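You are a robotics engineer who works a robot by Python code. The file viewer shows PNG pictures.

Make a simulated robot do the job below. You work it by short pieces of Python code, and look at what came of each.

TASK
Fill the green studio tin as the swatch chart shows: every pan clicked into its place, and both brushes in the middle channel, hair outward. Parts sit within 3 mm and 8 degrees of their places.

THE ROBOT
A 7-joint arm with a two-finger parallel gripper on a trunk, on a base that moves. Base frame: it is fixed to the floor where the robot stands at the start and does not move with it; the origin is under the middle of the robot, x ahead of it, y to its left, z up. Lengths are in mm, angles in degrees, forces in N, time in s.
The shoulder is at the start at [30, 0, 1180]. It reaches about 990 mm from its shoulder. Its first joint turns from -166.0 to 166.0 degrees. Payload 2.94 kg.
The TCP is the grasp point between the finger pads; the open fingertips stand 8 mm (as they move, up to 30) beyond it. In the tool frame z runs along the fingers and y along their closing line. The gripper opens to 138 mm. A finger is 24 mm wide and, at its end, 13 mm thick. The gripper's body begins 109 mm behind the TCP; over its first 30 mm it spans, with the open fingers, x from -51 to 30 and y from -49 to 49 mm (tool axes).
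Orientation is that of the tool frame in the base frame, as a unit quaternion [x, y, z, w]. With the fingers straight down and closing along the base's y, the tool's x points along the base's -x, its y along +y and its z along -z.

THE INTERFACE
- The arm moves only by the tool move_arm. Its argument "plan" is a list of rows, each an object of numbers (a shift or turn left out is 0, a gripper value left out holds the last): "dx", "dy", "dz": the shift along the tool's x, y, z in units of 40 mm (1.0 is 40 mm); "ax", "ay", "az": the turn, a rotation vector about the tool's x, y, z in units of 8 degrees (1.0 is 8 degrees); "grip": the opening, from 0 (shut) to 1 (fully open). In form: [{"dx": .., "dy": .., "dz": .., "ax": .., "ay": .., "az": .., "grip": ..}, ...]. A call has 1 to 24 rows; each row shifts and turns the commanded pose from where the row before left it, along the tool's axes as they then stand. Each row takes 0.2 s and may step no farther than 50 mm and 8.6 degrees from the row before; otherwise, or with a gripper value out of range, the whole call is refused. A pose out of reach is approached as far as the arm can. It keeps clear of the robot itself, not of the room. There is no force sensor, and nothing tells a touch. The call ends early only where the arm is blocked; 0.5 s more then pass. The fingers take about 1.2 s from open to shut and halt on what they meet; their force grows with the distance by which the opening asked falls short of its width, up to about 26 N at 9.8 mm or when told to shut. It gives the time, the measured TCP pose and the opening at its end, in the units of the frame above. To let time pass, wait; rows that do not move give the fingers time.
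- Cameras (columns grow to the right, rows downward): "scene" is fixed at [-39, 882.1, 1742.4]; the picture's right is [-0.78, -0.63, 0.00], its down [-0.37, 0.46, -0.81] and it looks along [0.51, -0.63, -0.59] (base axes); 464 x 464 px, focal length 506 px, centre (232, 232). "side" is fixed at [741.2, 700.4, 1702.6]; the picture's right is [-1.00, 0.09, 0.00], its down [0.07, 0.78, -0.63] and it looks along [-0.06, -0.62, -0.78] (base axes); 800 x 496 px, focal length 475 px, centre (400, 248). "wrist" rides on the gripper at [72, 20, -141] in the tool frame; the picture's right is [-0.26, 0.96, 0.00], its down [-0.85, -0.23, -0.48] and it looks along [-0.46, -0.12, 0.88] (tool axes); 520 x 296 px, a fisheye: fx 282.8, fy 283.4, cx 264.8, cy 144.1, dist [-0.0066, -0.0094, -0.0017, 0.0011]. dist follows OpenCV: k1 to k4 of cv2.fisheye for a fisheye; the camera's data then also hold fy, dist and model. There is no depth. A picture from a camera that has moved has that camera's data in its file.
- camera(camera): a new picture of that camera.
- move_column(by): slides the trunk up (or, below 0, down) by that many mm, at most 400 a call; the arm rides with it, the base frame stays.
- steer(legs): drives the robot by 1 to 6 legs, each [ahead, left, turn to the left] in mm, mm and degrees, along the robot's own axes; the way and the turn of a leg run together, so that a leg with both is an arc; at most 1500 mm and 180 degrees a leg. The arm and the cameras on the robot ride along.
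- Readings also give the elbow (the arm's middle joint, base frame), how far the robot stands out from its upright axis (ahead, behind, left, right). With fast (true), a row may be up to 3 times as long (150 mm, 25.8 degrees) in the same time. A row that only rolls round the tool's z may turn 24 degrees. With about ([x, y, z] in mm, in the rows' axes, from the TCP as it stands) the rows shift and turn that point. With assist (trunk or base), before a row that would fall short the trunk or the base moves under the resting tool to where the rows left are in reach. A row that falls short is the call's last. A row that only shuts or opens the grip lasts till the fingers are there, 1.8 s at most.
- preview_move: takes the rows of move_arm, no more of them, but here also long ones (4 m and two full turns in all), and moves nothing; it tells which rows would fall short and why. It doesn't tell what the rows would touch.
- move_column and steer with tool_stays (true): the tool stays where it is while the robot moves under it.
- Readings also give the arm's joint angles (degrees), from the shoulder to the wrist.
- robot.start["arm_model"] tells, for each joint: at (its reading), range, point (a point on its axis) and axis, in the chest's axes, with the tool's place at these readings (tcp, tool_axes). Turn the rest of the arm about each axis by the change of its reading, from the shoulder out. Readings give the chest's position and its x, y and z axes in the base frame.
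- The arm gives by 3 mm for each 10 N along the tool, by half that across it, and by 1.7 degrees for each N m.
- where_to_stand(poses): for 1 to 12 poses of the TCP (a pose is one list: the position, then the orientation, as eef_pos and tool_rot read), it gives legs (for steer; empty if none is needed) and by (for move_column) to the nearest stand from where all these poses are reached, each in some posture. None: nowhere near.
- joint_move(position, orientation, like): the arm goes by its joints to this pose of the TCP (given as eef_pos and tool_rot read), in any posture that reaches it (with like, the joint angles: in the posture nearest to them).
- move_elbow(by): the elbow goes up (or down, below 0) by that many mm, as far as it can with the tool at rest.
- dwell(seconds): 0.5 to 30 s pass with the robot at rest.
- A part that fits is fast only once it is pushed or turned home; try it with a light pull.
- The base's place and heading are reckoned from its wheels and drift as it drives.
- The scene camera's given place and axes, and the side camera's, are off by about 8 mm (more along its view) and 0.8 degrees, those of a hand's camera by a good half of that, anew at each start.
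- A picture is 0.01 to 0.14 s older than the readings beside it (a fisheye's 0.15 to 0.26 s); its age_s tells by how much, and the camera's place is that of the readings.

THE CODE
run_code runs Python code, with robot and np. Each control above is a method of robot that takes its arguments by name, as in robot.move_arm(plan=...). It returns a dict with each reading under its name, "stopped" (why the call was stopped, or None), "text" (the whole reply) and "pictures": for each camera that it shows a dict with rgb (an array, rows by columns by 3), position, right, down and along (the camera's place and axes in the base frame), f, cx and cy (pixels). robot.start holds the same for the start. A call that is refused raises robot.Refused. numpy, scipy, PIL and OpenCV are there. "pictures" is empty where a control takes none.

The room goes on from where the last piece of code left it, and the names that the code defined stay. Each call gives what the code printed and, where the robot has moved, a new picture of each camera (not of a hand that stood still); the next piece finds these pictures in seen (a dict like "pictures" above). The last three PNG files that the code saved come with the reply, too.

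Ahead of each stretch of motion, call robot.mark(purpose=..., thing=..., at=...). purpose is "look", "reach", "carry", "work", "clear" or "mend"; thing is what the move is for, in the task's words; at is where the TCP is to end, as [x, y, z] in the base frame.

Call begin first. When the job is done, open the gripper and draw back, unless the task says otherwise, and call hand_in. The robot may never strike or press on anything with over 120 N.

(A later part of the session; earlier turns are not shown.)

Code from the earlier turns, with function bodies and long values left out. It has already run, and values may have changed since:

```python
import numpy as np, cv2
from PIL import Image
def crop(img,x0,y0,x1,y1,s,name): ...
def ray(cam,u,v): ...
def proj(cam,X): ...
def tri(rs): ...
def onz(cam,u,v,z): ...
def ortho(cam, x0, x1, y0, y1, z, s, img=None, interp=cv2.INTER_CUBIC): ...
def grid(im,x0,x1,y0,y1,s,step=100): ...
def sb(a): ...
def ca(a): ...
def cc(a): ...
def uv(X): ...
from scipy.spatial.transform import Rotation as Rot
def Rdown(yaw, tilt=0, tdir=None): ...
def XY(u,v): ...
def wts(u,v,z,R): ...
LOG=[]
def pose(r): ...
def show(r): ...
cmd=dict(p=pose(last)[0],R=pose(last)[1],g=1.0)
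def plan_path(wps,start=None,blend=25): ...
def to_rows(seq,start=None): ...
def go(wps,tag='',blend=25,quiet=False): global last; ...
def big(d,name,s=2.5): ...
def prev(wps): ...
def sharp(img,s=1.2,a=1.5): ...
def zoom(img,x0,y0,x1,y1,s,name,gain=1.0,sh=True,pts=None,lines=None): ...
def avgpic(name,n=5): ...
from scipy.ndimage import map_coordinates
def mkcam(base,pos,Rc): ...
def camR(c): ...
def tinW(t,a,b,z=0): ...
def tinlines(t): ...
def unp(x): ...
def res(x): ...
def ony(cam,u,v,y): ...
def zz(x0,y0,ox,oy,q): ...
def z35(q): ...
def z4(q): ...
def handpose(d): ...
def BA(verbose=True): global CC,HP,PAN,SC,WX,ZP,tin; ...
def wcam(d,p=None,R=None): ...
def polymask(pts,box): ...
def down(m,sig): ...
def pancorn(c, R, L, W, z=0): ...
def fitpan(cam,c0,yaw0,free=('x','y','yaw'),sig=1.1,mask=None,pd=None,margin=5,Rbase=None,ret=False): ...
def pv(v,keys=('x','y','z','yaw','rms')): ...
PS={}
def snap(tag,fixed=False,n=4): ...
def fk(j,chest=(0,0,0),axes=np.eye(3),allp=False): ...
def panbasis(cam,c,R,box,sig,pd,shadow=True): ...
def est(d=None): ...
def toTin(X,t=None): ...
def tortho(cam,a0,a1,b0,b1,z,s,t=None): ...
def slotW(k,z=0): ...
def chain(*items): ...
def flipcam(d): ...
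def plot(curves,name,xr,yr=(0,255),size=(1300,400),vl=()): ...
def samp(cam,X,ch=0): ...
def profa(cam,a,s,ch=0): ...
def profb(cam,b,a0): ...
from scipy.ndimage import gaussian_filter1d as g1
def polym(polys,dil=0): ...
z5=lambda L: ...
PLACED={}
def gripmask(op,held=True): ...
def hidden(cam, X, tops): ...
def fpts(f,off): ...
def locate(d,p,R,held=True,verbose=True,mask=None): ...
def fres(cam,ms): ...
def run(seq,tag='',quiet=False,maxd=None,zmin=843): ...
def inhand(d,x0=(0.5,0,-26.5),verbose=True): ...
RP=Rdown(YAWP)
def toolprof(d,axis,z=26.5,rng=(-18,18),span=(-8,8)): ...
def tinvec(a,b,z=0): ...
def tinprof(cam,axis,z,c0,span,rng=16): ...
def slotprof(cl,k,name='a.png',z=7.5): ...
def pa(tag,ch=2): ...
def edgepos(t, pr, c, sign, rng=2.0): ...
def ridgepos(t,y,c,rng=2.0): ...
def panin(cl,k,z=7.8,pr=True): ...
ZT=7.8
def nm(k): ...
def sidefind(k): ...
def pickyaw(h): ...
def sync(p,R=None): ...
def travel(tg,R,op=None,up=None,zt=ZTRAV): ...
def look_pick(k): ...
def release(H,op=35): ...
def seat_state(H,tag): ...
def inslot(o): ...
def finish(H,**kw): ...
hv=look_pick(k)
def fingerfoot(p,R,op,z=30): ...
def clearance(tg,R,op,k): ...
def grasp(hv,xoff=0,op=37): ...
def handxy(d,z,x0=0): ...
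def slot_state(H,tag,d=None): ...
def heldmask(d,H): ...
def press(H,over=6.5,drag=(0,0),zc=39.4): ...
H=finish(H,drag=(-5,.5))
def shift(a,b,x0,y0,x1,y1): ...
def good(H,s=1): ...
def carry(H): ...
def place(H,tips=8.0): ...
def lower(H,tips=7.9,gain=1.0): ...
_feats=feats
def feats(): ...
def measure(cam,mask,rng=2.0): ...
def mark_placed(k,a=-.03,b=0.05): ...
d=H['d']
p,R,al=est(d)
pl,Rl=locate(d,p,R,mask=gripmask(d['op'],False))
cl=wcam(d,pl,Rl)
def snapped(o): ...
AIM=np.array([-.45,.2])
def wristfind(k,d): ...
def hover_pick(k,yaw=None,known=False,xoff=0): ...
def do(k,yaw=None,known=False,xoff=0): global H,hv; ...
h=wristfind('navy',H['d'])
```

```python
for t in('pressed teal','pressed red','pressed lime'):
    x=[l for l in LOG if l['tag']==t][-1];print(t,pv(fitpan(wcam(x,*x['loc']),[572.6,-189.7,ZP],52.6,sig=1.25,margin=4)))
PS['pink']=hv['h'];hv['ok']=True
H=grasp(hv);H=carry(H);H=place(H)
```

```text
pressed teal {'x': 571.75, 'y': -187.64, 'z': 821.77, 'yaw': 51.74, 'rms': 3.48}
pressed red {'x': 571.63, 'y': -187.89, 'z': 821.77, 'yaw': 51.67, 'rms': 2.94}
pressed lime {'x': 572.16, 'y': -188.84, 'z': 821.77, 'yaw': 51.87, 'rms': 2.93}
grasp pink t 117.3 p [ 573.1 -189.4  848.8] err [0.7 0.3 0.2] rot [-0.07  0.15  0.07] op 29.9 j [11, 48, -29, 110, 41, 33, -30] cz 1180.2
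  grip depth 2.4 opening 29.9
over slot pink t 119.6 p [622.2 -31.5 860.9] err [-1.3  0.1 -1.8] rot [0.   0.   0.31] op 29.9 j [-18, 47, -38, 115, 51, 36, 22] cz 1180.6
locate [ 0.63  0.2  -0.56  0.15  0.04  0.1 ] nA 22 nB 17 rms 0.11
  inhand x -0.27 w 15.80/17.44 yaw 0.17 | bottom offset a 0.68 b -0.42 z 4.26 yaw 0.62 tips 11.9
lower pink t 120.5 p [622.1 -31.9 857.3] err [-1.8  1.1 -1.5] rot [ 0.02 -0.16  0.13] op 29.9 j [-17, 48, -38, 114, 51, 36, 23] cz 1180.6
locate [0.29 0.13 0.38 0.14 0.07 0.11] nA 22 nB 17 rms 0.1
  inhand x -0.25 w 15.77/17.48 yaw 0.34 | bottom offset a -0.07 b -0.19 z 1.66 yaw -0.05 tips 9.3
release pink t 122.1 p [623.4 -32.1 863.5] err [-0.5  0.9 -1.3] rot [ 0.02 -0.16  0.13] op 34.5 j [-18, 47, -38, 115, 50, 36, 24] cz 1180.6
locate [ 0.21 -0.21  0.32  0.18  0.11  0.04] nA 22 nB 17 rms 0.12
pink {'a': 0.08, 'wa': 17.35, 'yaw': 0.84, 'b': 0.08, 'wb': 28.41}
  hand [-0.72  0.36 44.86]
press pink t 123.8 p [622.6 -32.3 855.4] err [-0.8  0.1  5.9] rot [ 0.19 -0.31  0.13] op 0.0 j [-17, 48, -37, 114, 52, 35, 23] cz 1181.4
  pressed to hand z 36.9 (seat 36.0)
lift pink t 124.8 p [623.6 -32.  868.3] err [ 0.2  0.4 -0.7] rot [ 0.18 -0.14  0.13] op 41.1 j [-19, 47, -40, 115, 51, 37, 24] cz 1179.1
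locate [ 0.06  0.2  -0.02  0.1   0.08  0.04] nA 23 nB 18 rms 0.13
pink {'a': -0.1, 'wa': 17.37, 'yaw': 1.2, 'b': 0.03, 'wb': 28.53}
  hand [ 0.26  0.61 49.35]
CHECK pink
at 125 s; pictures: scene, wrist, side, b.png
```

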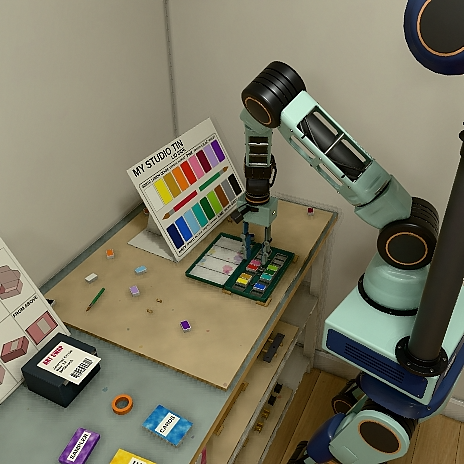

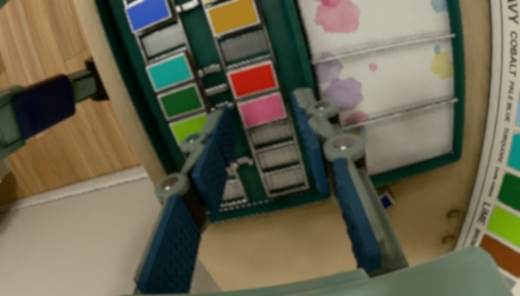

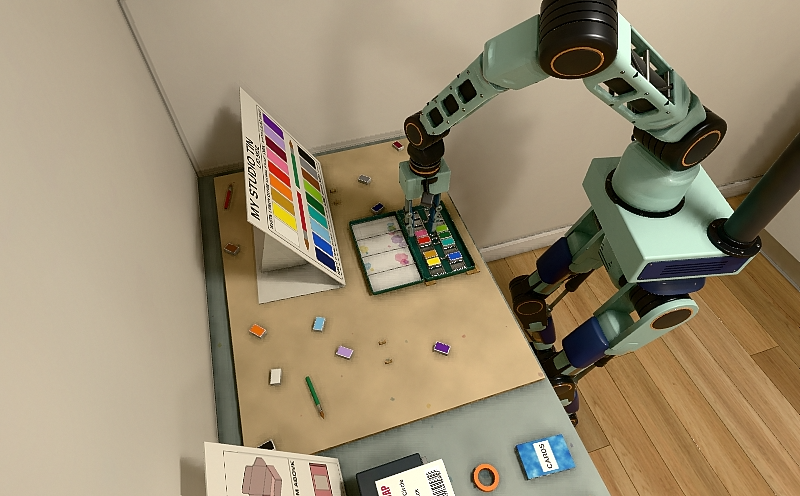

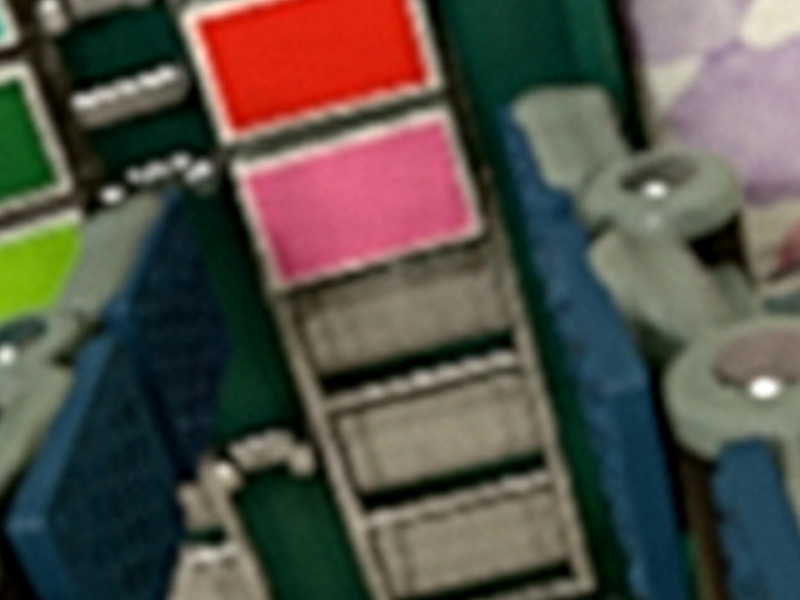

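```python
def panedges(cl,k,z=7.8):
    c0=toTin(slotW(k));bs=np.arange(-10,11,4.);E=[]
    for b_ in bs:
        t,p_=tinprof(cl,0,z,c0,(b_-2,b_+2));E.append([edgepos(t,p_,-8,1),edgepos(t,p_,8,-1),ridgepos(t,p_.min(1),-8.8),ridgepos(t,p_.min(1),8.8)])
    E=np.array(E);print(k,'yaw by far edge, near edge, far rim, near rim',np.degrees(np.polyfit(bs,E,1)[0]).round(2),'pos',E.mean(0).round(2));return E
for t in('released pink','pressed pink'):
    x=[l for l in LOG if l['tag']==t][-1];cl=wcam(x,*x['loc']);print(t)
    for k in('pink','red','green','teal'): panedges(cl,k)
Image.fromarray(np.clip(tortho(cl,-40,40,-50,50,7.8,10)*1.2,0,255).astype(np.uint8)).save('a.png')
```

```text
released pink
pink yaw by far edge, near edge, far rim, near rim [0.97 1.05 0.69 0.94] pos [-8.32  8.22 -8.59  8.75]
red yaw by far edge, near edge, far rim, near rim [-0.64 -0.5  -0.32 -0.41] pos [-8.11  7.87 -8.75  8.82]
green yaw by far edge, near edge, far rim, near rim [-0.01  0.42  0.1  -0.16] pos [-7.63  7.41 -8.82  8.81]
teal yaw by far edge, near edge, far rim, near rim [ 0.24 -0.06  0.17  0.05] pos [-7.84  7.74 -8.93  8.89]
pressed pink
pink yaw by far edge, near edge, far rim, near rim [0.72 0.84 1.14 1.07] pos [-8.52  8.11 -8.78  8.59]
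red yaw by far edge, near edge, far rim, near rim [-0.52 -0.47 -0.5  -0.36] pos [-8.13  7.87 -8.77  8.8 ]
green yaw by far edge, near edge, far rim, near rim [-0.27  0.06  0.07 -0.14] pos [-7.63  7.3  -8.82  8.8 ]
teal yaw by far edge, near edge, far rim, near rim [0.03 0.16 0.31 0.04] pos [-7.84  7.72 -8.94  8.9 ]
at 125 s; pictures: a.png
```

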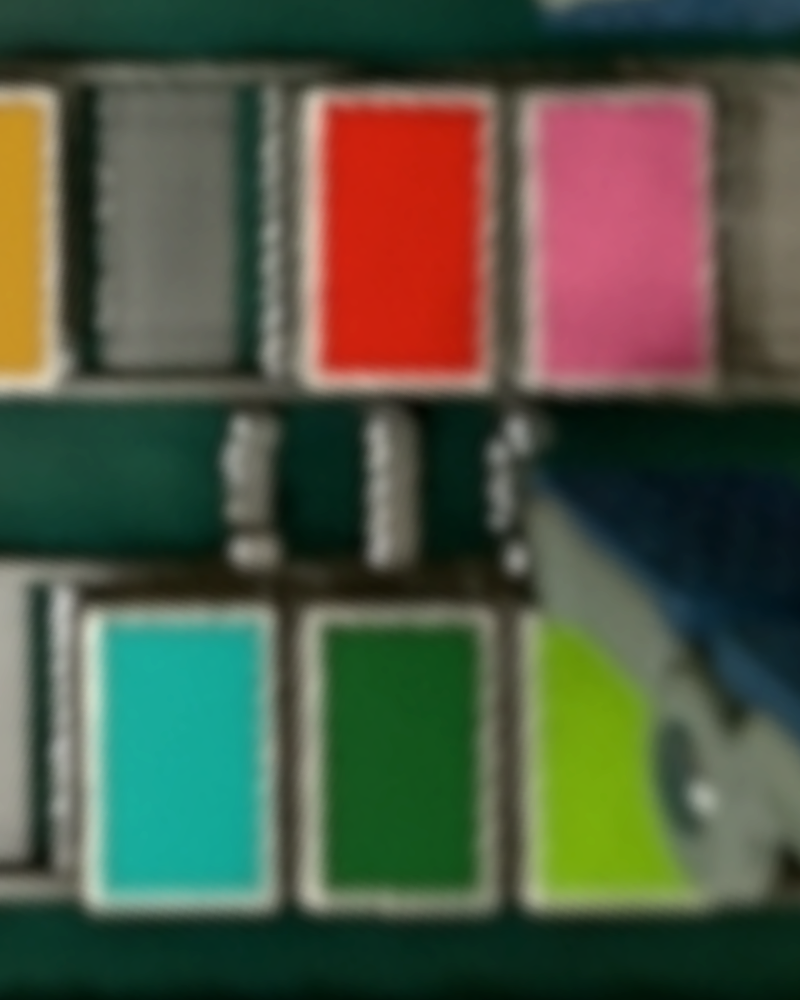

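```python
mark_placed('pink')
def snapped(o): return abs(o['a']+.03)<.2 and abs(o['b']-.05)<.22
do('navy',xoff=-1.5)
```

```text
side navy {'x': 721.26, 'y': -130.46, 'z': 821.77, 'yaw': 40.35, 'rms': 11.34} cost 0.096 moved [-0.  -0.   0.4]
  using last known place
hover navy t 126.8 p [ 720.8 -133.   863. ] err [-1.5 -1.4  1.2] rot [ 0.05  0.1  -0.13] op 41.1 j [-2, 58, -35, 86, 40, 49, 3] cz 1179.2
wrist navy {'x': 721.52, 'y': -131.74, 'z': 821.77, 'yaw': 38.86, 'rms': 3.7} zfree 822.7 vs side [ 0.2 -1.3 -1.1] off [-1.3 -0.9  1.1]
grasp navy t 128.2 p [ 722.6 -133.8  847.3] err [-1.1 -1.8 -0.2] rot [ 0.05  0.1  -0.15] op 30.0 j [-1, 60, -34, 86, 41, 48, 4] cz 1179.2
  grip depth 4.1 opening 30.0
over slot navy t 130.5 p [548.3  61.  862.2] err [-1.1 -1.5 -0.5] rot [-0.23 -0.11  0.15] op 30.0 j [-31, 39, -36, 131, 56, 26, 26] cz 1179.3
locate [ 0.2   0.13 -0.42 -0.   -0.02  0.06] nA 13 nB 16 rms 0.14
  inhand x 1.58 w 15.50/17.60 yaw -0.18 | bottom offset a -0.54 b -1.03 z 6.98 yaw 0.05 tips 12.9
lower navy t 131.4 p [549.3  61.5 857.7] err [-0.8 -1.  -0. ] rot [-0.32 -0.04 -0.01] op 30.0 j [-31, 40, -35, 131, 57, 26, 26] cz 1179.3
locate [ 0.44  0.33 -0.33 -0.05  0.02  0.09] nA 12 nB 17 rms 0.17
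  inhand x 1.51 w 15.57/17.76 yaw -1.70 | bottom offset a -0.66 b 0.31 z 2.71 yaw -1.51 tips 8.6
lower navy t 132.1 p [548.8  61.6 857.8] err [-1.1 -1.   0.1] rot [-0.14 -0.18  0.1 ] op 30.0 j [-30, 40, -34, 131, 57, 25, 24] cz 1179.3
locate [ 0.67  0.01 -0.16 -0.06  0.    0.12] nA 11 nB 18 rms 0.16
  inhand x 1.63 w 15.53/17.30 yaw -0.11 | bottom offset a -0.20 b 0.07 z 2.59 yaw 1.56 tips 8.5
lower navy t 132.8 p [549.3  61.3 857.7] err [-0.8 -1.1 -0. ] rot [-0.07 -0.09  0.03] op 30.0 j [-30, 40, -35, 131, 57, 26, 25] cz 1179.3
locate [ 0.24 -0.32  0.03 -0.03 -0.01  0.13] nA 12 nB 17 rms 0.17
  inhand x 1.50 w 15.60/17.77 yaw -1.85 | bottom offset a -0.71 b 0.38 z 2.63 yaw -1.66 tips 8.6
lower navy t 133.5 p [549.   61.6 857.7] err [-0.9 -1.  -0. ] rot [-0.07 -0.09 -0.07] op 30.0 j [-30, 40, -34, 131, 57, 26, 24] cz 1179.3
locate [ 0.3  -0.08 -0.31 -0.09 -0.    0.13] nA 11 nB 18 rms 0.18
  inhand x 1.64 w 15.53/17.29 yaw -0.12 | bottom offset a -0.17 b 0.04 z 2.65 yaw 1.54 tips 8.6
Traceback (most recent call last):
  File "code64", line 4, in <module>
    do('navy',xoff=-1.5)
    ~~^^^^^^^^^^^^^^^^^^
  File "code61", line 18, in do
    hv=hover_pick(k,yaw,known,xoff);H=grasp(hv,xoff);H=carry(H);H=place(H)
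                                                                  ~~~~~^^^
  File "code57", line 22, in place
    assert good(H,1.3),'not aligned'
           ~~~~^^^^^^^
AssertionError: not aligned
at 134 s; pictures: scene, wrist, side, a.png, b.png
```

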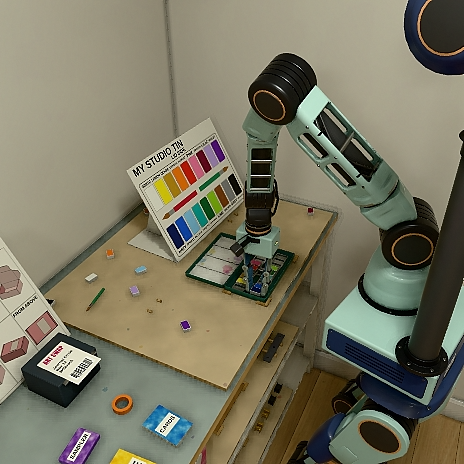

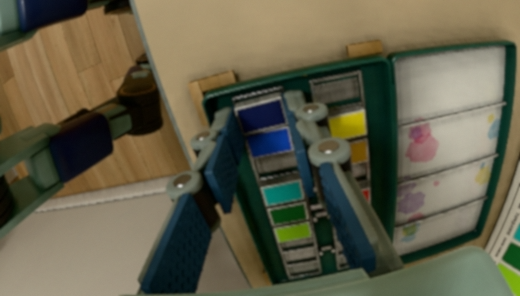

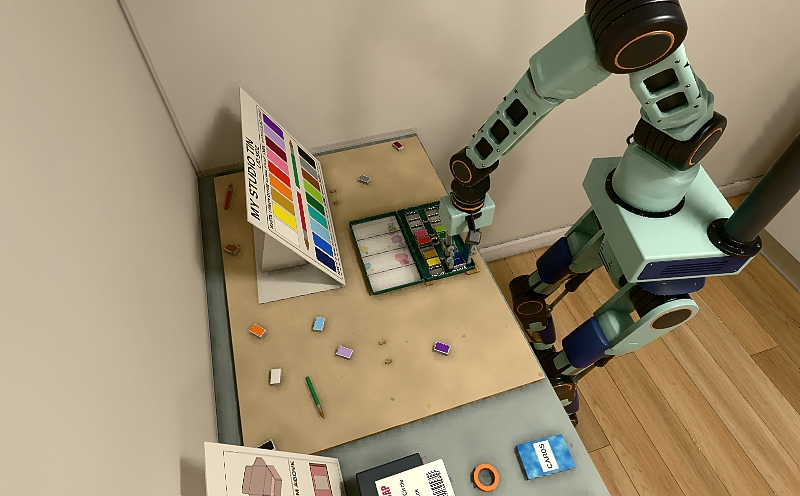

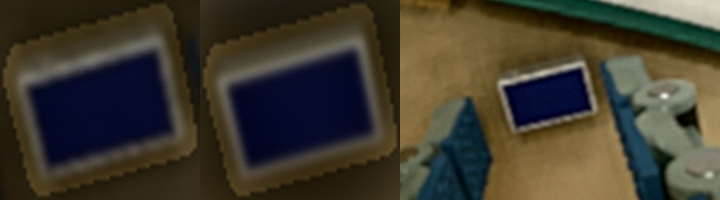

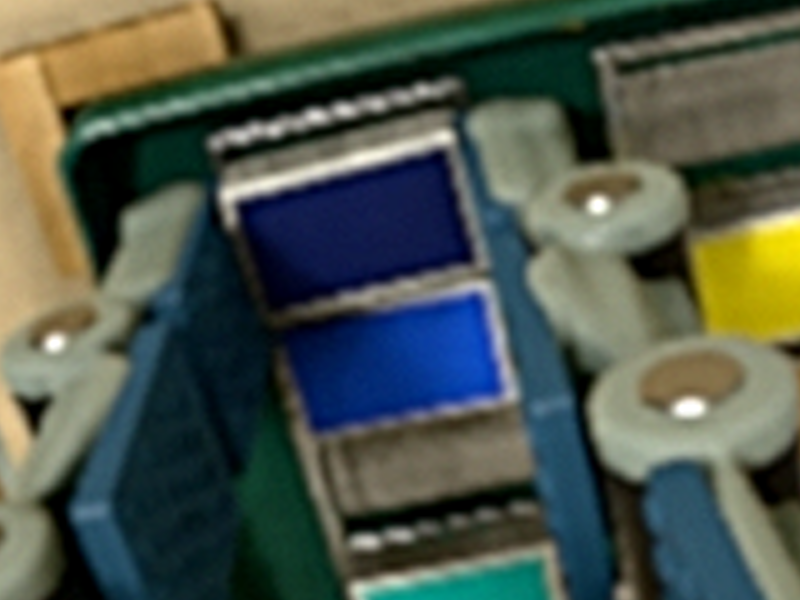

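```python
def handxy(d,z,x0=0):
    A=[];E=[]
    for s in((-10,-4),(-3,3),(4,10)):
        t,p_=toolprof(d,0,z,rng=(x0-18,x0+18),span=s);t=t-x0
        ch=int(np.argmin(p_[abs(t)<4].mean(0)));y=p_[:,ch];e=[];base=np.median(y[abs(t)<3])
        for sg in(-1,1):
            # first rise out of the paint, then its steepest point
            idx=np.where(t*sg>3)[0][::sg];j0=idx[np.argmax(y[idx]>base+18)]
            dy=sg*g1(y,2,order=1);w=np.arange(j0-10,j0+11)+sg*4;e.append(t[w[np.argmax(dy[w])]])
        E.append(e);A.append(ridgepos(t,p_.min(1),e[1]+1.2,1.5))
    E=np.array(E)
    return dict(x=x0+E.mean(),w=(E[:,1]-E[:,0]).mean(),wr=np.mean(A)-E.mean(),yaw=np.degrees((E[2].mean()-E[0].mean())/14))
for l in LOG[-5:]: print(l['tag'],{a:round(float(b),2) for a,b in handxy(l,H['z'],H['x0']).items()})
def carry(H):
    k=H['k'];sync(H['p'],H['R']);tg=slotW(k,43.5)-RP.apply([H['x0'],-.4,0])
    robot.mark(purpose='carry',thing=nm(k),at=slotW(k,38).tolist())
    run(chain(travel(tg,RP,up=18)[:-1],[dict(n=2)]),'over slot '+k,maxd=800)
    H['yawfix']=0.;slot_state(H,'over slot');H['xfix']=H['x'];zoom(H['d']['cam']['rgb'],190,70,350,190,5,'b.png',1.3);return H
H['yawfix']=0.;H['xfix']=1.58;slot_state(H,'',H['d'])
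H=place(H,8.5)
```

```text
over slot navy {'x': 1.65, 'w': 15.5, 'wr': 8.66, 'yaw': 0.0}
low navy {'x': 1.62, 'w': 15.57, 'wr': 8.67, 'yaw': -0.61}
low navy {'x': 1.63, 'w': 15.53, 'wr': 8.65, 'yaw': -0.2}
low navy {'x': 1.6, 'w': 15.6, 'wr': 8.68, 'yaw': -0.82}
low navy {'x': 1.63, 'w': 15.53, 'wr': 8.66, 'yaw': -0.2}
locate [ 0.3  -0.08 -0.31 -0.09 -0.    0.13] nA 11 nB 18 rms 0.18
  inhand x 1.63 w 15.53/8.66 yaw -0.20 | bottom offset a -0.24 b 0.04 z 2.65 yaw 1.66 tips 8.6
lower navy t 134.3 p [549.4  61.3 857.7] err [-0.7 -1.2  0. ] rot [-0.11  0.23  0.2 ] op 30.0 j [-30, 40, -35, 131, 57, 26, 26] cz 1179.3
locate [ 0.23  0.14 -0.13  0.01 -0.02  0.07] nA 12 nB 17 rms 0.16
  inhand x 1.58 w 15.63/8.69 yaw -0.61 | bottom offset a -0.71 b 0.40 z 2.48 yaw 0.25 tips 8.4
release navy t 135.7 p [551.3  62.6 861.7] err [ 1.2  0.1 -2. ] rot [0.  0.  0.2] op 34.3 j [-31, 40, -36, 131, 56, 26, 26] cz 1179.3
locate [ 0.13 -0.46 -0.35 -0.04  0.01  0.06] nA 12 nB 19 rms 0.16
navy {'a': -0.08, 'wa': 17.3, 'yaw': 0.93, 'b': 0.11, 'wb': 28.15}
  hand [-2.53  1.85 42.56]
press navy t 137.4 p [548.8  63.4 856.6] err [ 1.1 -1.1  6. ] rot [-0.29 -0.36  0.13] op 0.0 j [-30, 40, -34, 131, 58, 25, 25] cz 1180.1
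  pressed to hand z 36.3 (seat 36.0)
lift navy t 138.4 p [546.9  63.2 869.2] err [-0.8 -1.3 -0.9] rot [ 0.18 -0.14  0.2 ] op 41.1 j [-31, 38, -36, 132, 55, 26, 27] cz 1180.0
locate [ 0.52 -1.3  -0.77 -0.03  0.01  0.08] nA 12 nB 20 rms 0.14
navy {'a': -0.04, 'wa': 17.28, 'yaw': 0.91, 'b': 0.12, 'wb': 28.26}
  hand [-0.97 -0.89 49.01]
SNAPPED navy
at 138 s; pictures: scene, wrist, side, b.png
```

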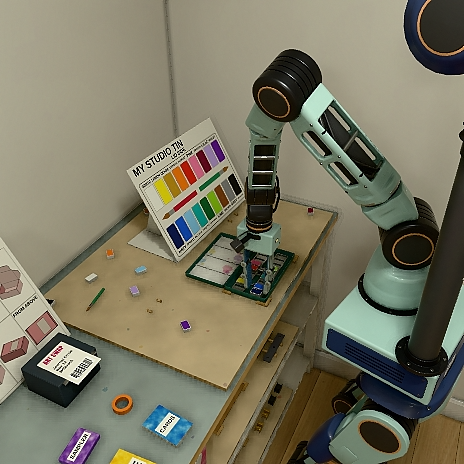

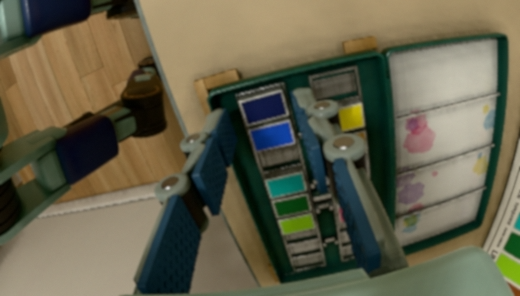

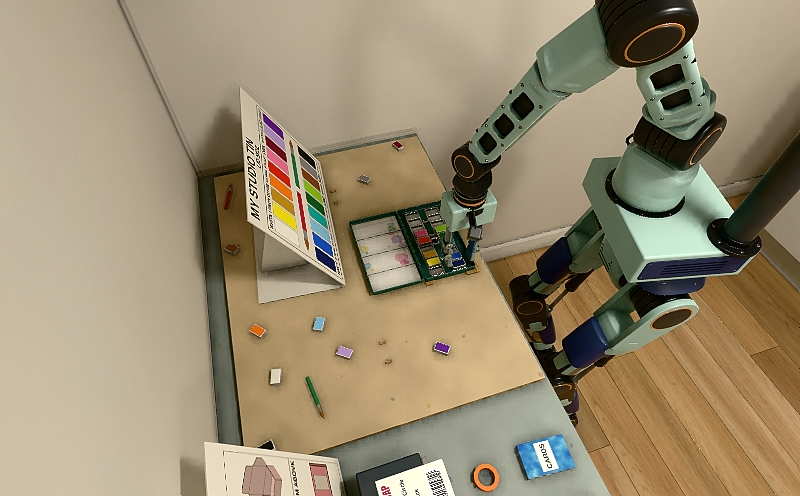

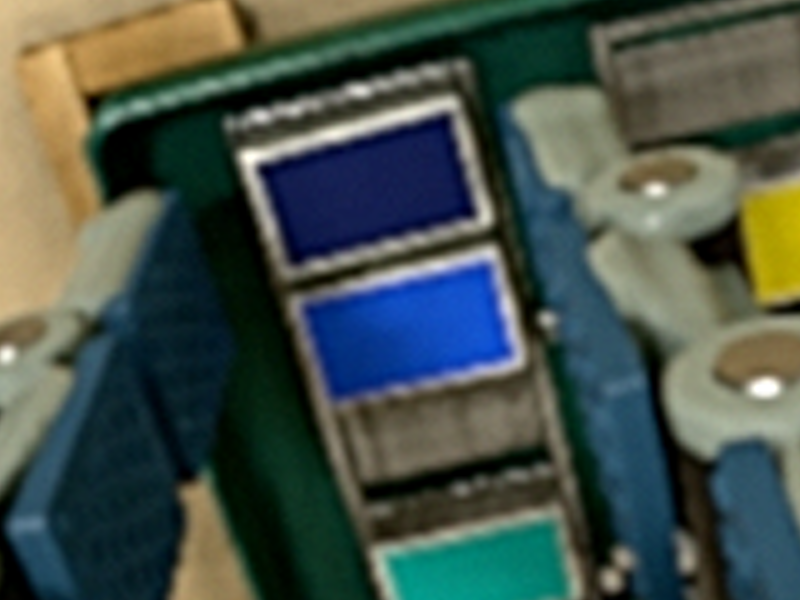

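```python
k='navy';tq=slotW(k,34.8)+tinvec(3,.3);dl=tq-H['pl'];p0=cmd['p'].copy()
robot.mark(purpose='work',thing='navy pan (light pull)',at=tq.tolist())
run(chain([dict(p=p0+dl*[1,1,.55],op=33.5,v=8),dict(p=p0+dl,v=5),dict(n=2)]),'pull down',maxd=20)
d=snap('pull down');p,R,al=est(d);pl,Rl=locate(d,p,R);print((toTin(pl)-toTin(slotW(k))).round(2));panin(wcam(d,pl,Rl),k)
zoom(d['cam']['rgb'],190,70,350,190,5,'b.png',1.3)
```

```text
pull down t 139.6 p [548.1  67.2 855.1] err [ 0.1 -1.5 -0.8] rot [ 0.18 -0.14  0.2 ] op 32.8 j [-30, 40, -33, 131, 58, 25, 25] cz 1180.1
locate [ 0.49 -0.04  0.26 -0.07  0.01  0.09] nA 11 nB 16 rms 0.18
[ 3.96  0.8  35.52]
navy {'a': -0.04, 'wa': 17.25, 'yaw': 0.58, 'b': 0.2, 'wb': 28.01}
at 140 s; pictures: scene, wrist, side, b.png
```

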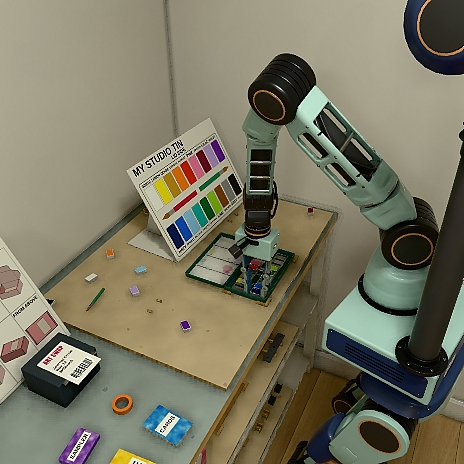

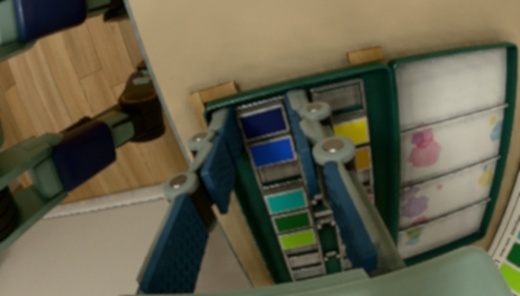

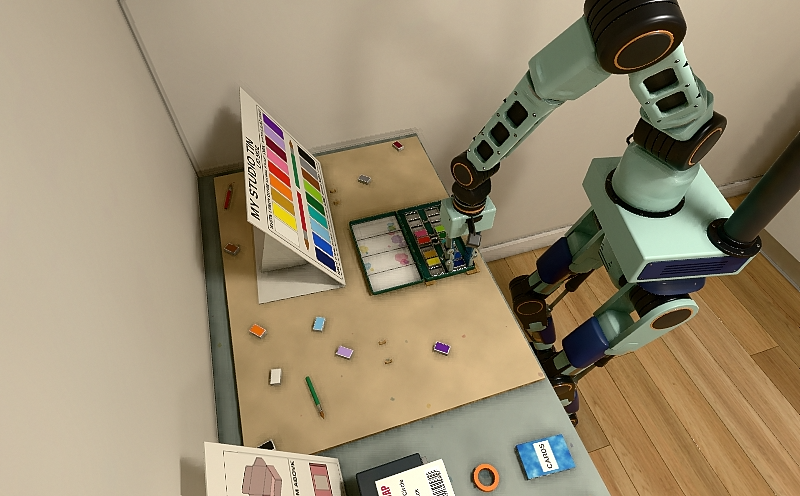

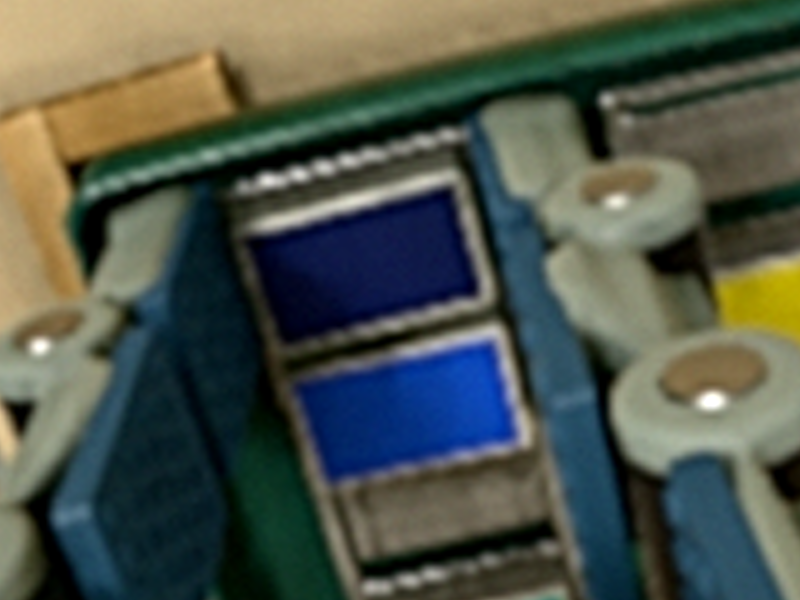

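```python
run(chain(29.6,[dict(n=2)]),'light grip',maxd=1)
d=snap('light grip');o1=zoom(d['cam']['rgb'],190,70,350,190,5,None,1.3)
run(chain([dict(p=cmd['p']+[0,0,4.5],v=1.5),dict(n=2)]),'light pull',maxd=6)
d=snap('light pull');p,R,al=est(d);pl,Rl=locate(d,p,R);print((toTin(pl)-toTin(slotW(k))).round(2));panin(wcam(d,pl,Rl),k)
Image.fromarray(np.vstack([o1,zoom(d['cam']['rgb'],190,70,350,190,5,None,1.3)])).save('b.png')
```

```text
light grip t 140.4 p [548.1  67.2 855.2] err [ 0.1 -1.5 -0.7] rot [ 0.18 -0.14  0.2 ] op 30.0 j [-30, 40, -33, 131, 58, 25, 25] cz 1180.1
light pull t 141.5 p [548.7  68.5 860.1] err [ 0.7 -0.2 -0.3] rot [ 0.18 -0.14  0.2 ] op 30.0 j [-30, 40, -34, 131, 57, 25, 26] cz 1180.1
locate [-0.25 -0.18 -0.9  -0.01  0.    0.13] nA 12 nB 16 rms 0.19
[ 4.47  1.12 39.68]
navy {'a': -1.24, 'wa': 17.68, 'yaw': -0.31, 'b': 0.61, 'wb': 28.84}
at 142 s; pictures: scene, wrist, side, b.png
```

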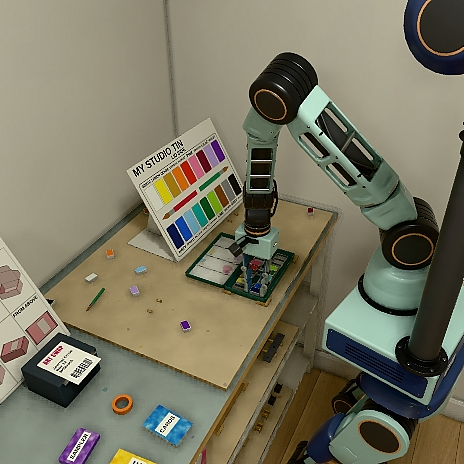

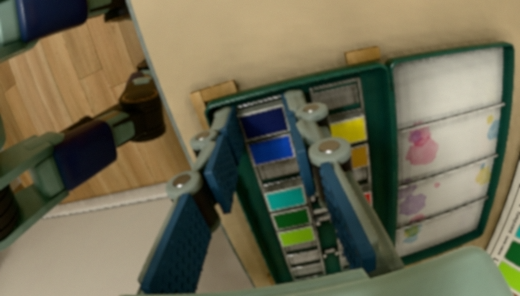

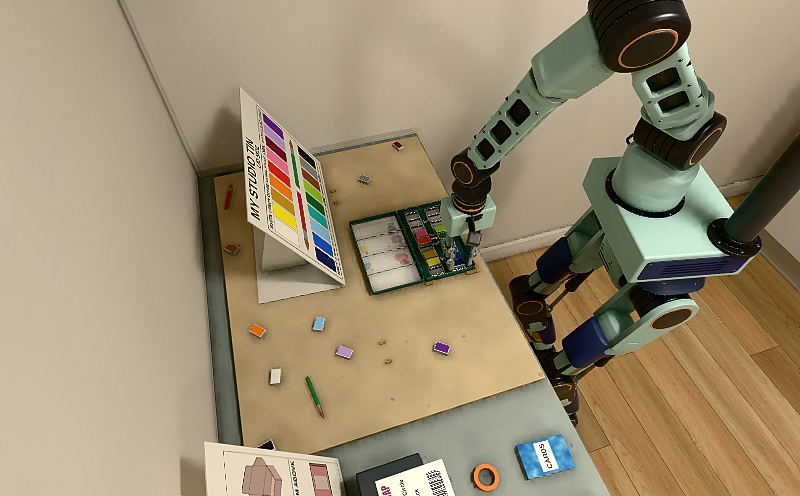

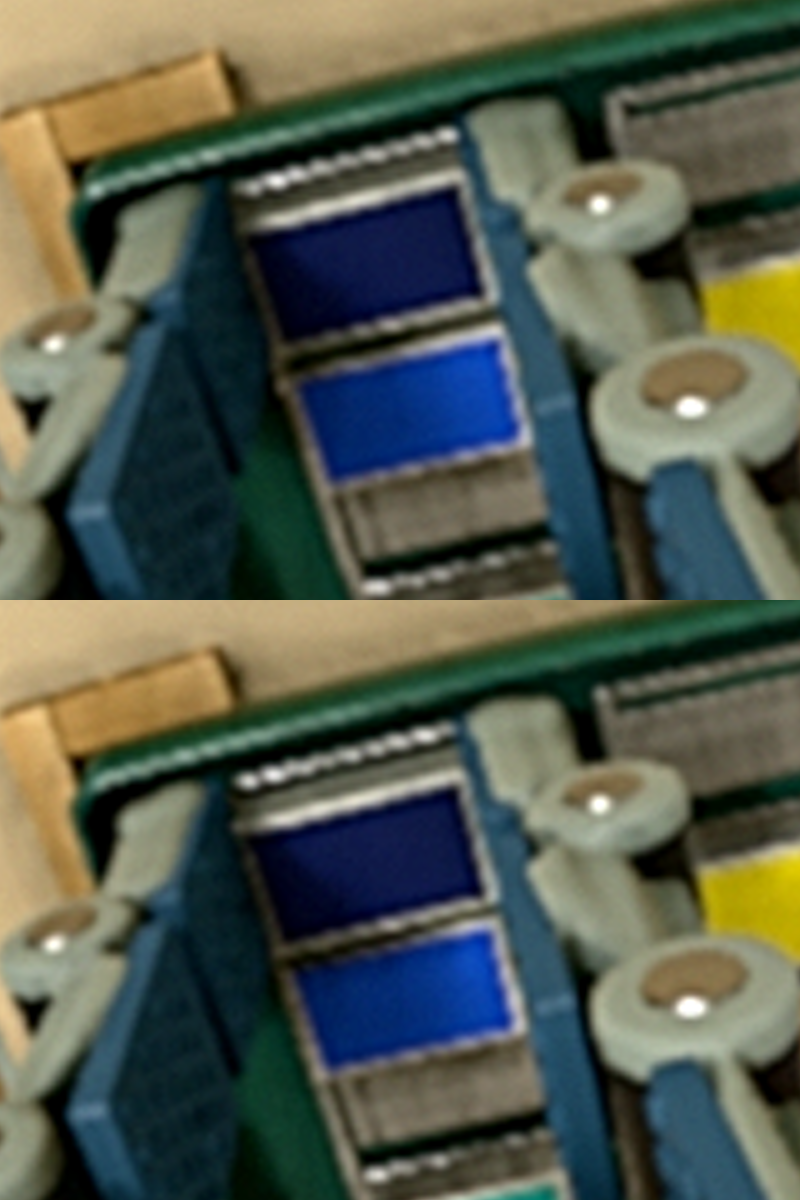

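```python
robot.mark(purpose='mend',thing='navy pan',at=slotW(k,35).tolist())
p0=cmd['p'].copy()
run(chain([dict(p=p0+tinvec(-.4,-.2,-4.2),n=2)],[dict(n=1)],33.5,[dict(n=.8),dict(p=p0+tinvec(-.4,-.2,2),v=7),dict(p=p0+tinvec(-3,-.6,4.5),v=7)],[dict(n=2)]),'set back navy',maxd=8)
del PLACED['navy']
H=seat_state(H,'reset')
assert inslot(H['o'])
H=finish(H)
```

```text
set back navy t 143.4 p [548.1  64.5 864. ] err [ 0.  -1.1 -0.9] rot [ 0.18 -0.14  0.2 ] op 33.8 j [-31, 39, -35, 131, 56, 26, 26] cz 1180.1
locate [-0.38 -0.36 -0.63 -0.06  0.05  0.06] nA 11 nB 18 rms 0.17
navy {'a': -0.04, 'wa': 17.24, 'yaw': 0.01, 'b': 0.3, 'wb': 28.04}
  hand [ 1.49  0.28 44.24]
press navy t 145.1 p [548.1  63.4 855.7] err [-0.  -0.7  5.6] rot [-0.05 -0.25  0.13] op 0.0 j [-29, 40, -33, 131, 58, 24, 25] cz 1180.1
  pressed to hand z 36.5 (seat 36.0)
lift navy t 146.1 p [548.5  62.2 869.1] err [ 0.4 -1.9 -0.5] rot [-0.25  0.05  0.2 ] op 40.8 j [-32, 38, -36, 131, 54, 26, 28] cz 1179.0
locate [ 0.99 -0.45 -0.29 -0.01 -0.02  0.12] nA 12 nB 19 rms 0.13
navy {'a': -0.04, 'wa': 17.29, 'yaw': 0.38, 'b': 0.03, 'wb': 28.33}
  hand [-1.01 -0.09 48.88]
SNAPPED navy
at 146 s; pictures: scene, wrist, side, b.png
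```

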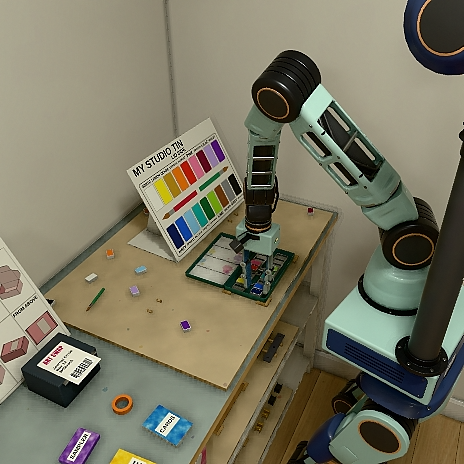

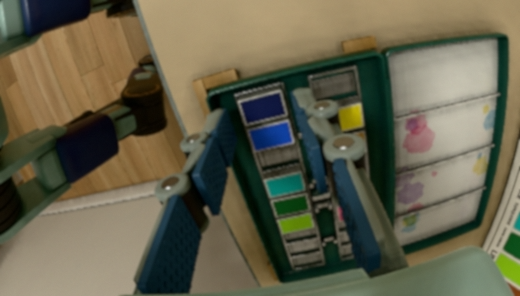

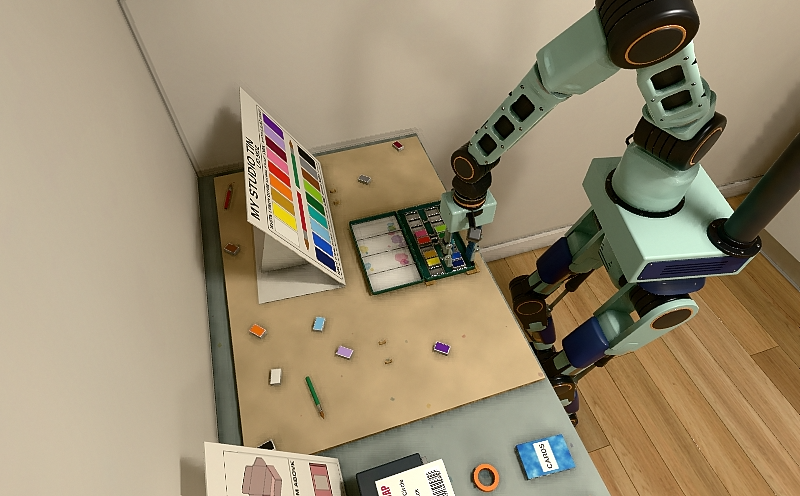

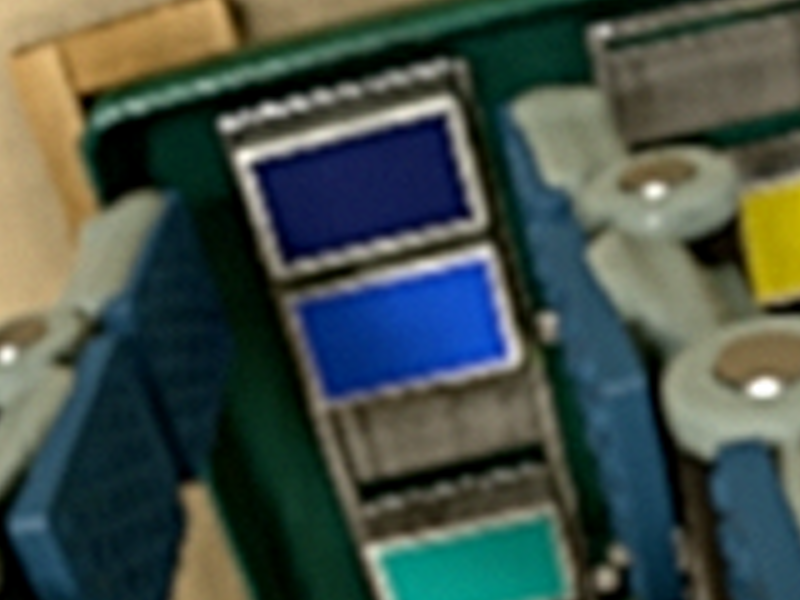

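```python
do('lilac')
```

```text
side lilac {'x': 813.18, 'y': 260.28, 'z': 821.77, 'yaw': -24.58, 'rms': 14.45} cost 0.001 moved [ 0.  -0.   0.1]
hover lilac t 148.5 p [813.3 261.4 864. ] err [0.1 1.1 2.2] rot [-0.13 -0.22  0.18] op 40.8 j [-38, 73, -47, 60, 50, 65, 109] cz 1179.0
wrist lilac {'x': 811.32, 'y': 260.1, 'z': 821.77, 'yaw': -25.82, 'rms': 4.72} zfree 828.9 vs side [-1.9 -0.2 -1.2] off [0.1 1.5 2.1]
grasp lilac t 149.8 p [811.2 258.6 849. ] err [0.  0.  2.5] rot [ 0.06 -0.1  -0.01] op 30.1 j [-39, 74, -47, 61, 52, 64, 110] cz 1176.6
  grip depth 3.4 opening 30.1
over slot lilac t 152.5 p [634.1 -75.5 862.5] err [ 1.1 -1.2 -0.2] rot [ 0.5  -0.11 -0.33] op 30.1 j [-12, 50, -38, 110, 50, 39, 20] cz 1179.5
locate [ 0.53 -0.43 -0.35  0.38  0.03  0.3 ] nA 20 nB 15 rms 0.14
  inhand x 1.78 w 12.57/7.17 yaw 0.20 | bottom offset a 1.12 b 1.18 z 5.26 yaw 0.09 tips 11.9
lower lilac t 153.4 p [633.9 -77.7 858.3] err [ 2.  -1.2 -0.5] rot [ 0.48  0.05 -0.33] op 30.1 j [-11, 50, -38, 110, 50, 39, 19] cz 1179.5
locate [ 0.45 -0.04 -0.29  0.22 -0.01  0.27] nA 20 nB 15 rms 0.14
  inhand x 1.95 w 12.17/7.02 yaw -1.23 | bottom offset a -0.04 b 0.29 z 1.31 yaw 0.06 tips 7.9
release lilac t 155.0 p [632.8 -78.  864.7] err [ 0.9 -1.5 -0.1] rot [ 0.18 -0.14 -0.33] op 34.3 j [-12, 49, -39, 110, 50, 39, 20] cz 1179.5
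locate [-0.01 -0.11 -0.7   0.15  0.02  0.23] nA 20 nB 14 rms 0.14
lilac {'a': 0.25, 'wa': 17.79, 'yaw': 0.06, 'b': 0.38, 'wb': 28.89}
  hand [-2.58  0.1  44.12]
press lilac t 156.7 p [632.  -76.2 855.9] err [ 0.8 -2.2  5.7] rot [ 0.18 -0.14 -0.17] op 0.1 j [-12, 50, -39, 110, 51, 39, 19] cz 1178.9
  pressed to hand z 36.7 (seat 36.0)
lift lilac t 157.6 p [632.2 -76.  868.1] err [ 1.  -2.  -1.6] rot [ 0.16  0.02 -0.17] op 40.6 j [-13, 49, -40, 110, 50, 40, 20] cz 1179.9
locate [ 0.51  1.38 -0.78  0.15  0.05  0.2 ] nA 20 nB 13 rms 0.14
lilac {'a': -0.04, 'wa': 17.54, 'yaw': 0.22, 'b': 0.09, 'wb': 28.86}
  hand [ 0.46  0.13 48.49]
SNAPPED lilac
at 158 s; pictures: scene, wrist, side, a.png, b.png
```

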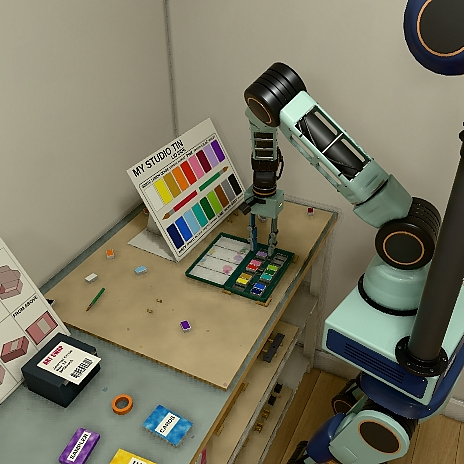

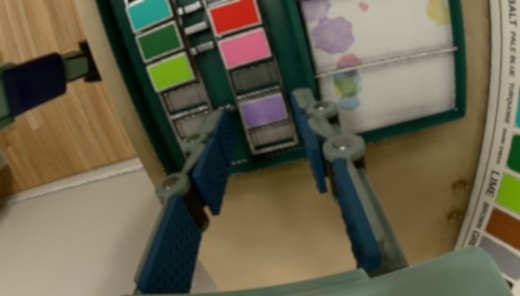

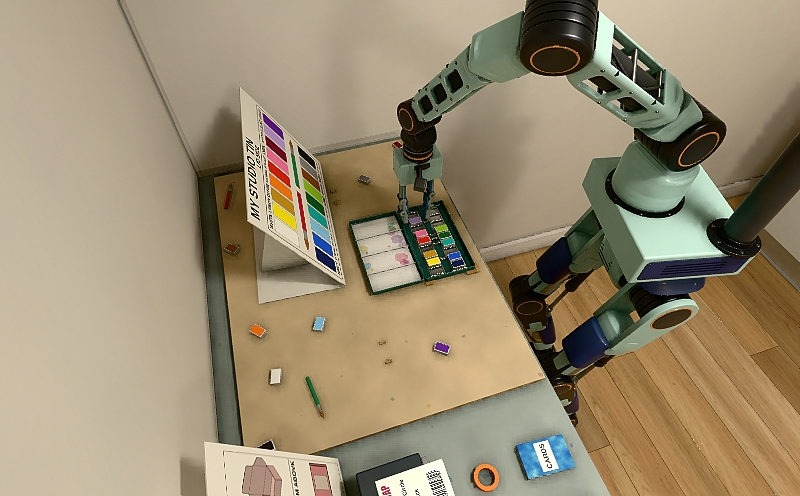

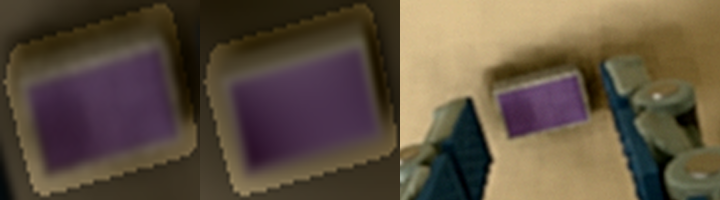

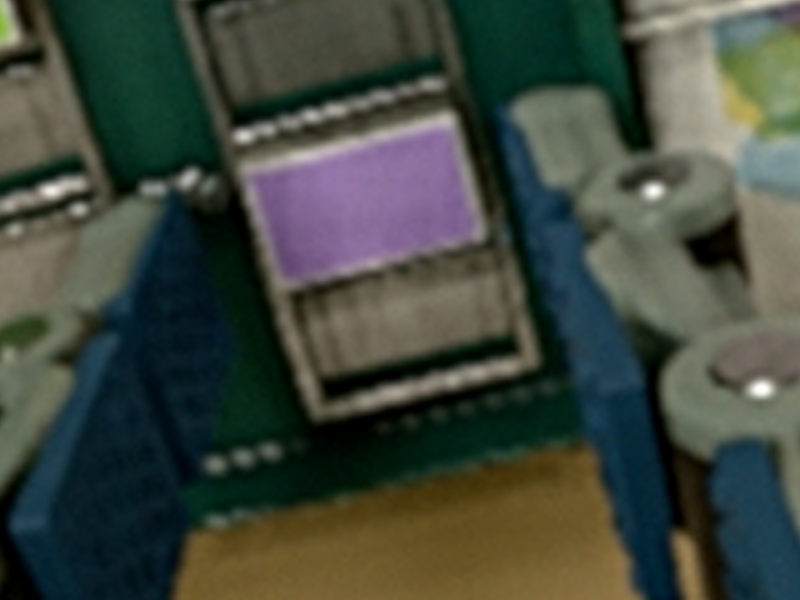

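```python
_handxy=handxy
def handxy(d,z,x0=0):
    o=_handxy(d,z,x0)
    if not 15<o['w']<16.4:
        A=[]
        for s in((-10,-4),(-3,3),(4,10)):
            t,p_=toolprof(d,0,z,rng=(x0-18,x0+18),span=s);A.append([ridgepos(t,p_.min(1),x0-8.8,3.5),ridgepos(t,p_.min(1),x0+8.8,3.5)])
        A=np.array(A);print('   rims',A.round(1).tolist());o['x']=np.median(A[:,1])-8.85
    return o
x=[l for l in LOG if l['tag']=='over slot lilac'][-1];print(handxy(x,H['z']))
do('violet')
```

```text
rims [[-9.0, 8.9], [-8.9, 8.9], [-8.8, 9.0]]
{'x': np.float64(0.08035305974178719), 'w': np.float64(12.566666666666846), 'wr': np.float64(7.168082828576353), 'yaw': np.float64(0.2046277839752969)}
side violet {'x': 615.81, 'y': 268.51, 'z': 821.77, 'yaw': -25.86, 'rms': 20.3} cost 0.002 moved [0. 0. 0.]
hover violet t 159.9 p [614.5 267.1 861.4] err [-1.3 -1.4 -0.4] rot [-0.1  -0.06  0.28] op 40.6 j [-61, 54, -46, 109, 57, 43, 97] cz 1179.1
wrist violet {'x': 615.07, 'y': 267.94, 'z': 821.77, 'yaw': -26.28, 'rms': 3.84} zfree 824.6 vs side [-0.7 -0.6 -0.4] off [-1.2 -0.5 -0.5]
grasp violet t 161.2 p [615.2 269.4 851. ] err [-1.   0.9  1.9] rot [0.   0.   0.29] op 30.0 j [-60, 55, -45, 109, 59, 43, 96] cz 1180.2
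  grip depth 1.7 opening 30.0
over slot violet t 163.8 p [637.2 -98.6 859.8] err [-0.6 -2.9 -2.9] rot [ 0.    0.   -0.33] op 30.0 j [-10, 51, -39, 108, 50, 40, 18] cz 1180.1
locate [ 0.64 -0.06  0.64  0.07 -0.07  0.24] nA 14 nB 14 rms 0.15
   rims [[-9.8, 7.0], [-10.0, 7.0], [-9.8, 7.1]]
  inhand x -1.82 w 14.70/8.29 yaw 0.00 | bottom offset a -3.69 b 0.05 z 3.78 yaw -0.07 tips 12.1
lower violet t 164.6 p [636.7 -95.1 857.9] err [ 0.  -2.2 -0.7] rot [-0.14 -0.18 -0.49] op 30.0 j [-10, 51, -39, 108, 50, 40, 18] cz 1180.2
locate [ 0.51  0.51  0.5   0.05 -0.05  0.34] nA 14 nB 14 rms 0.15
   rims [[-9.9, 7.1], [-9.9, 7.1], [-9.8, 7.1]]
  inhand x -1.78 w 14.63/8.36 yaw 0.20 | bottom offset a 0.02 b -0.80 z 1.29 yaw -0.09 tips 9.6
lower violet t 165.3 p [636.7 -95.1 857.7] err [-1.1 -1.9 -0.1] rot [-0.16 -0.02 -0.49] op 30.0 j [-10, 51, -39, 108, 50, 40, 18] cz 1180.2
locate [ 0.3   0.54  0.58  0.07 -0.07  0.28] nA 14 nB 14 rms 0.15
   rims [[-9.8, 7.0], [-10.0, 7.1], [-9.8, 7.1]]
  inhand x -1.78 w 14.60/8.37 yaw 0.00 | bottom offset a 0.10 b -0.97 z 1.03 yaw -0.12 tips 9.3
lower violet t 166.0 p [637.  -95.1 857. ] err [-2.  -1.7 -0.3] rot [-0.09  0.07 -0.33] op 30.0 j [-10, 51, -39, 108, 50, 40, 19] cz 1180.1
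locate [ 0.17  0.82  0.63  0.07 -0.06  0.2 ] nA 14 nB 14 rms 0.15
   rims [[-9.9, 7.0], [-9.9, 7.1], [-9.8, 7.1]]
  inhand x -1.78 w 14.60/8.37 yaw 0.00 | bottom offset a 0.15 b 0.11 z 0.63 yaw -0.13 tips 8.9
release violet t 167.4 p [637.  -93.4 862.1] err [-2.   0.  -1.2] rot [-0.09  0.07 -0.33] op 34.4 j [-11, 51, -40, 108, 50, 40, 19] cz 1180.1
locate [ 0.88 -0.03 -0.44  0.05 -0.11  0.24] nA 14 nB 13 rms 0.15
violet {'a': -0.3, 'wa': 16.24, 'yaw': -0.44, 'b': 0.27, 'wb': 29.03}
  hand [ 2.41  1.27 43.34]
Traceback (most recent call last):
  File "code70", line 12, in <module>
    do('violet')
    ~~^^^^^^^^^^
  File "code61", line 18, in do
    hv=hover_pick(k,yaw,known,xoff);H=grasp(hv,xoff);H=carry(H);H=place(H)
                                                                  ~~~~~^^^
  File "code57", line 24, in place
    assert inslot(o1),'not in slot'
           ~~~~~~^^^^
AssertionError: not in slot
at 167 s; pictures: scene, wrist, side, a.png, b.png
```

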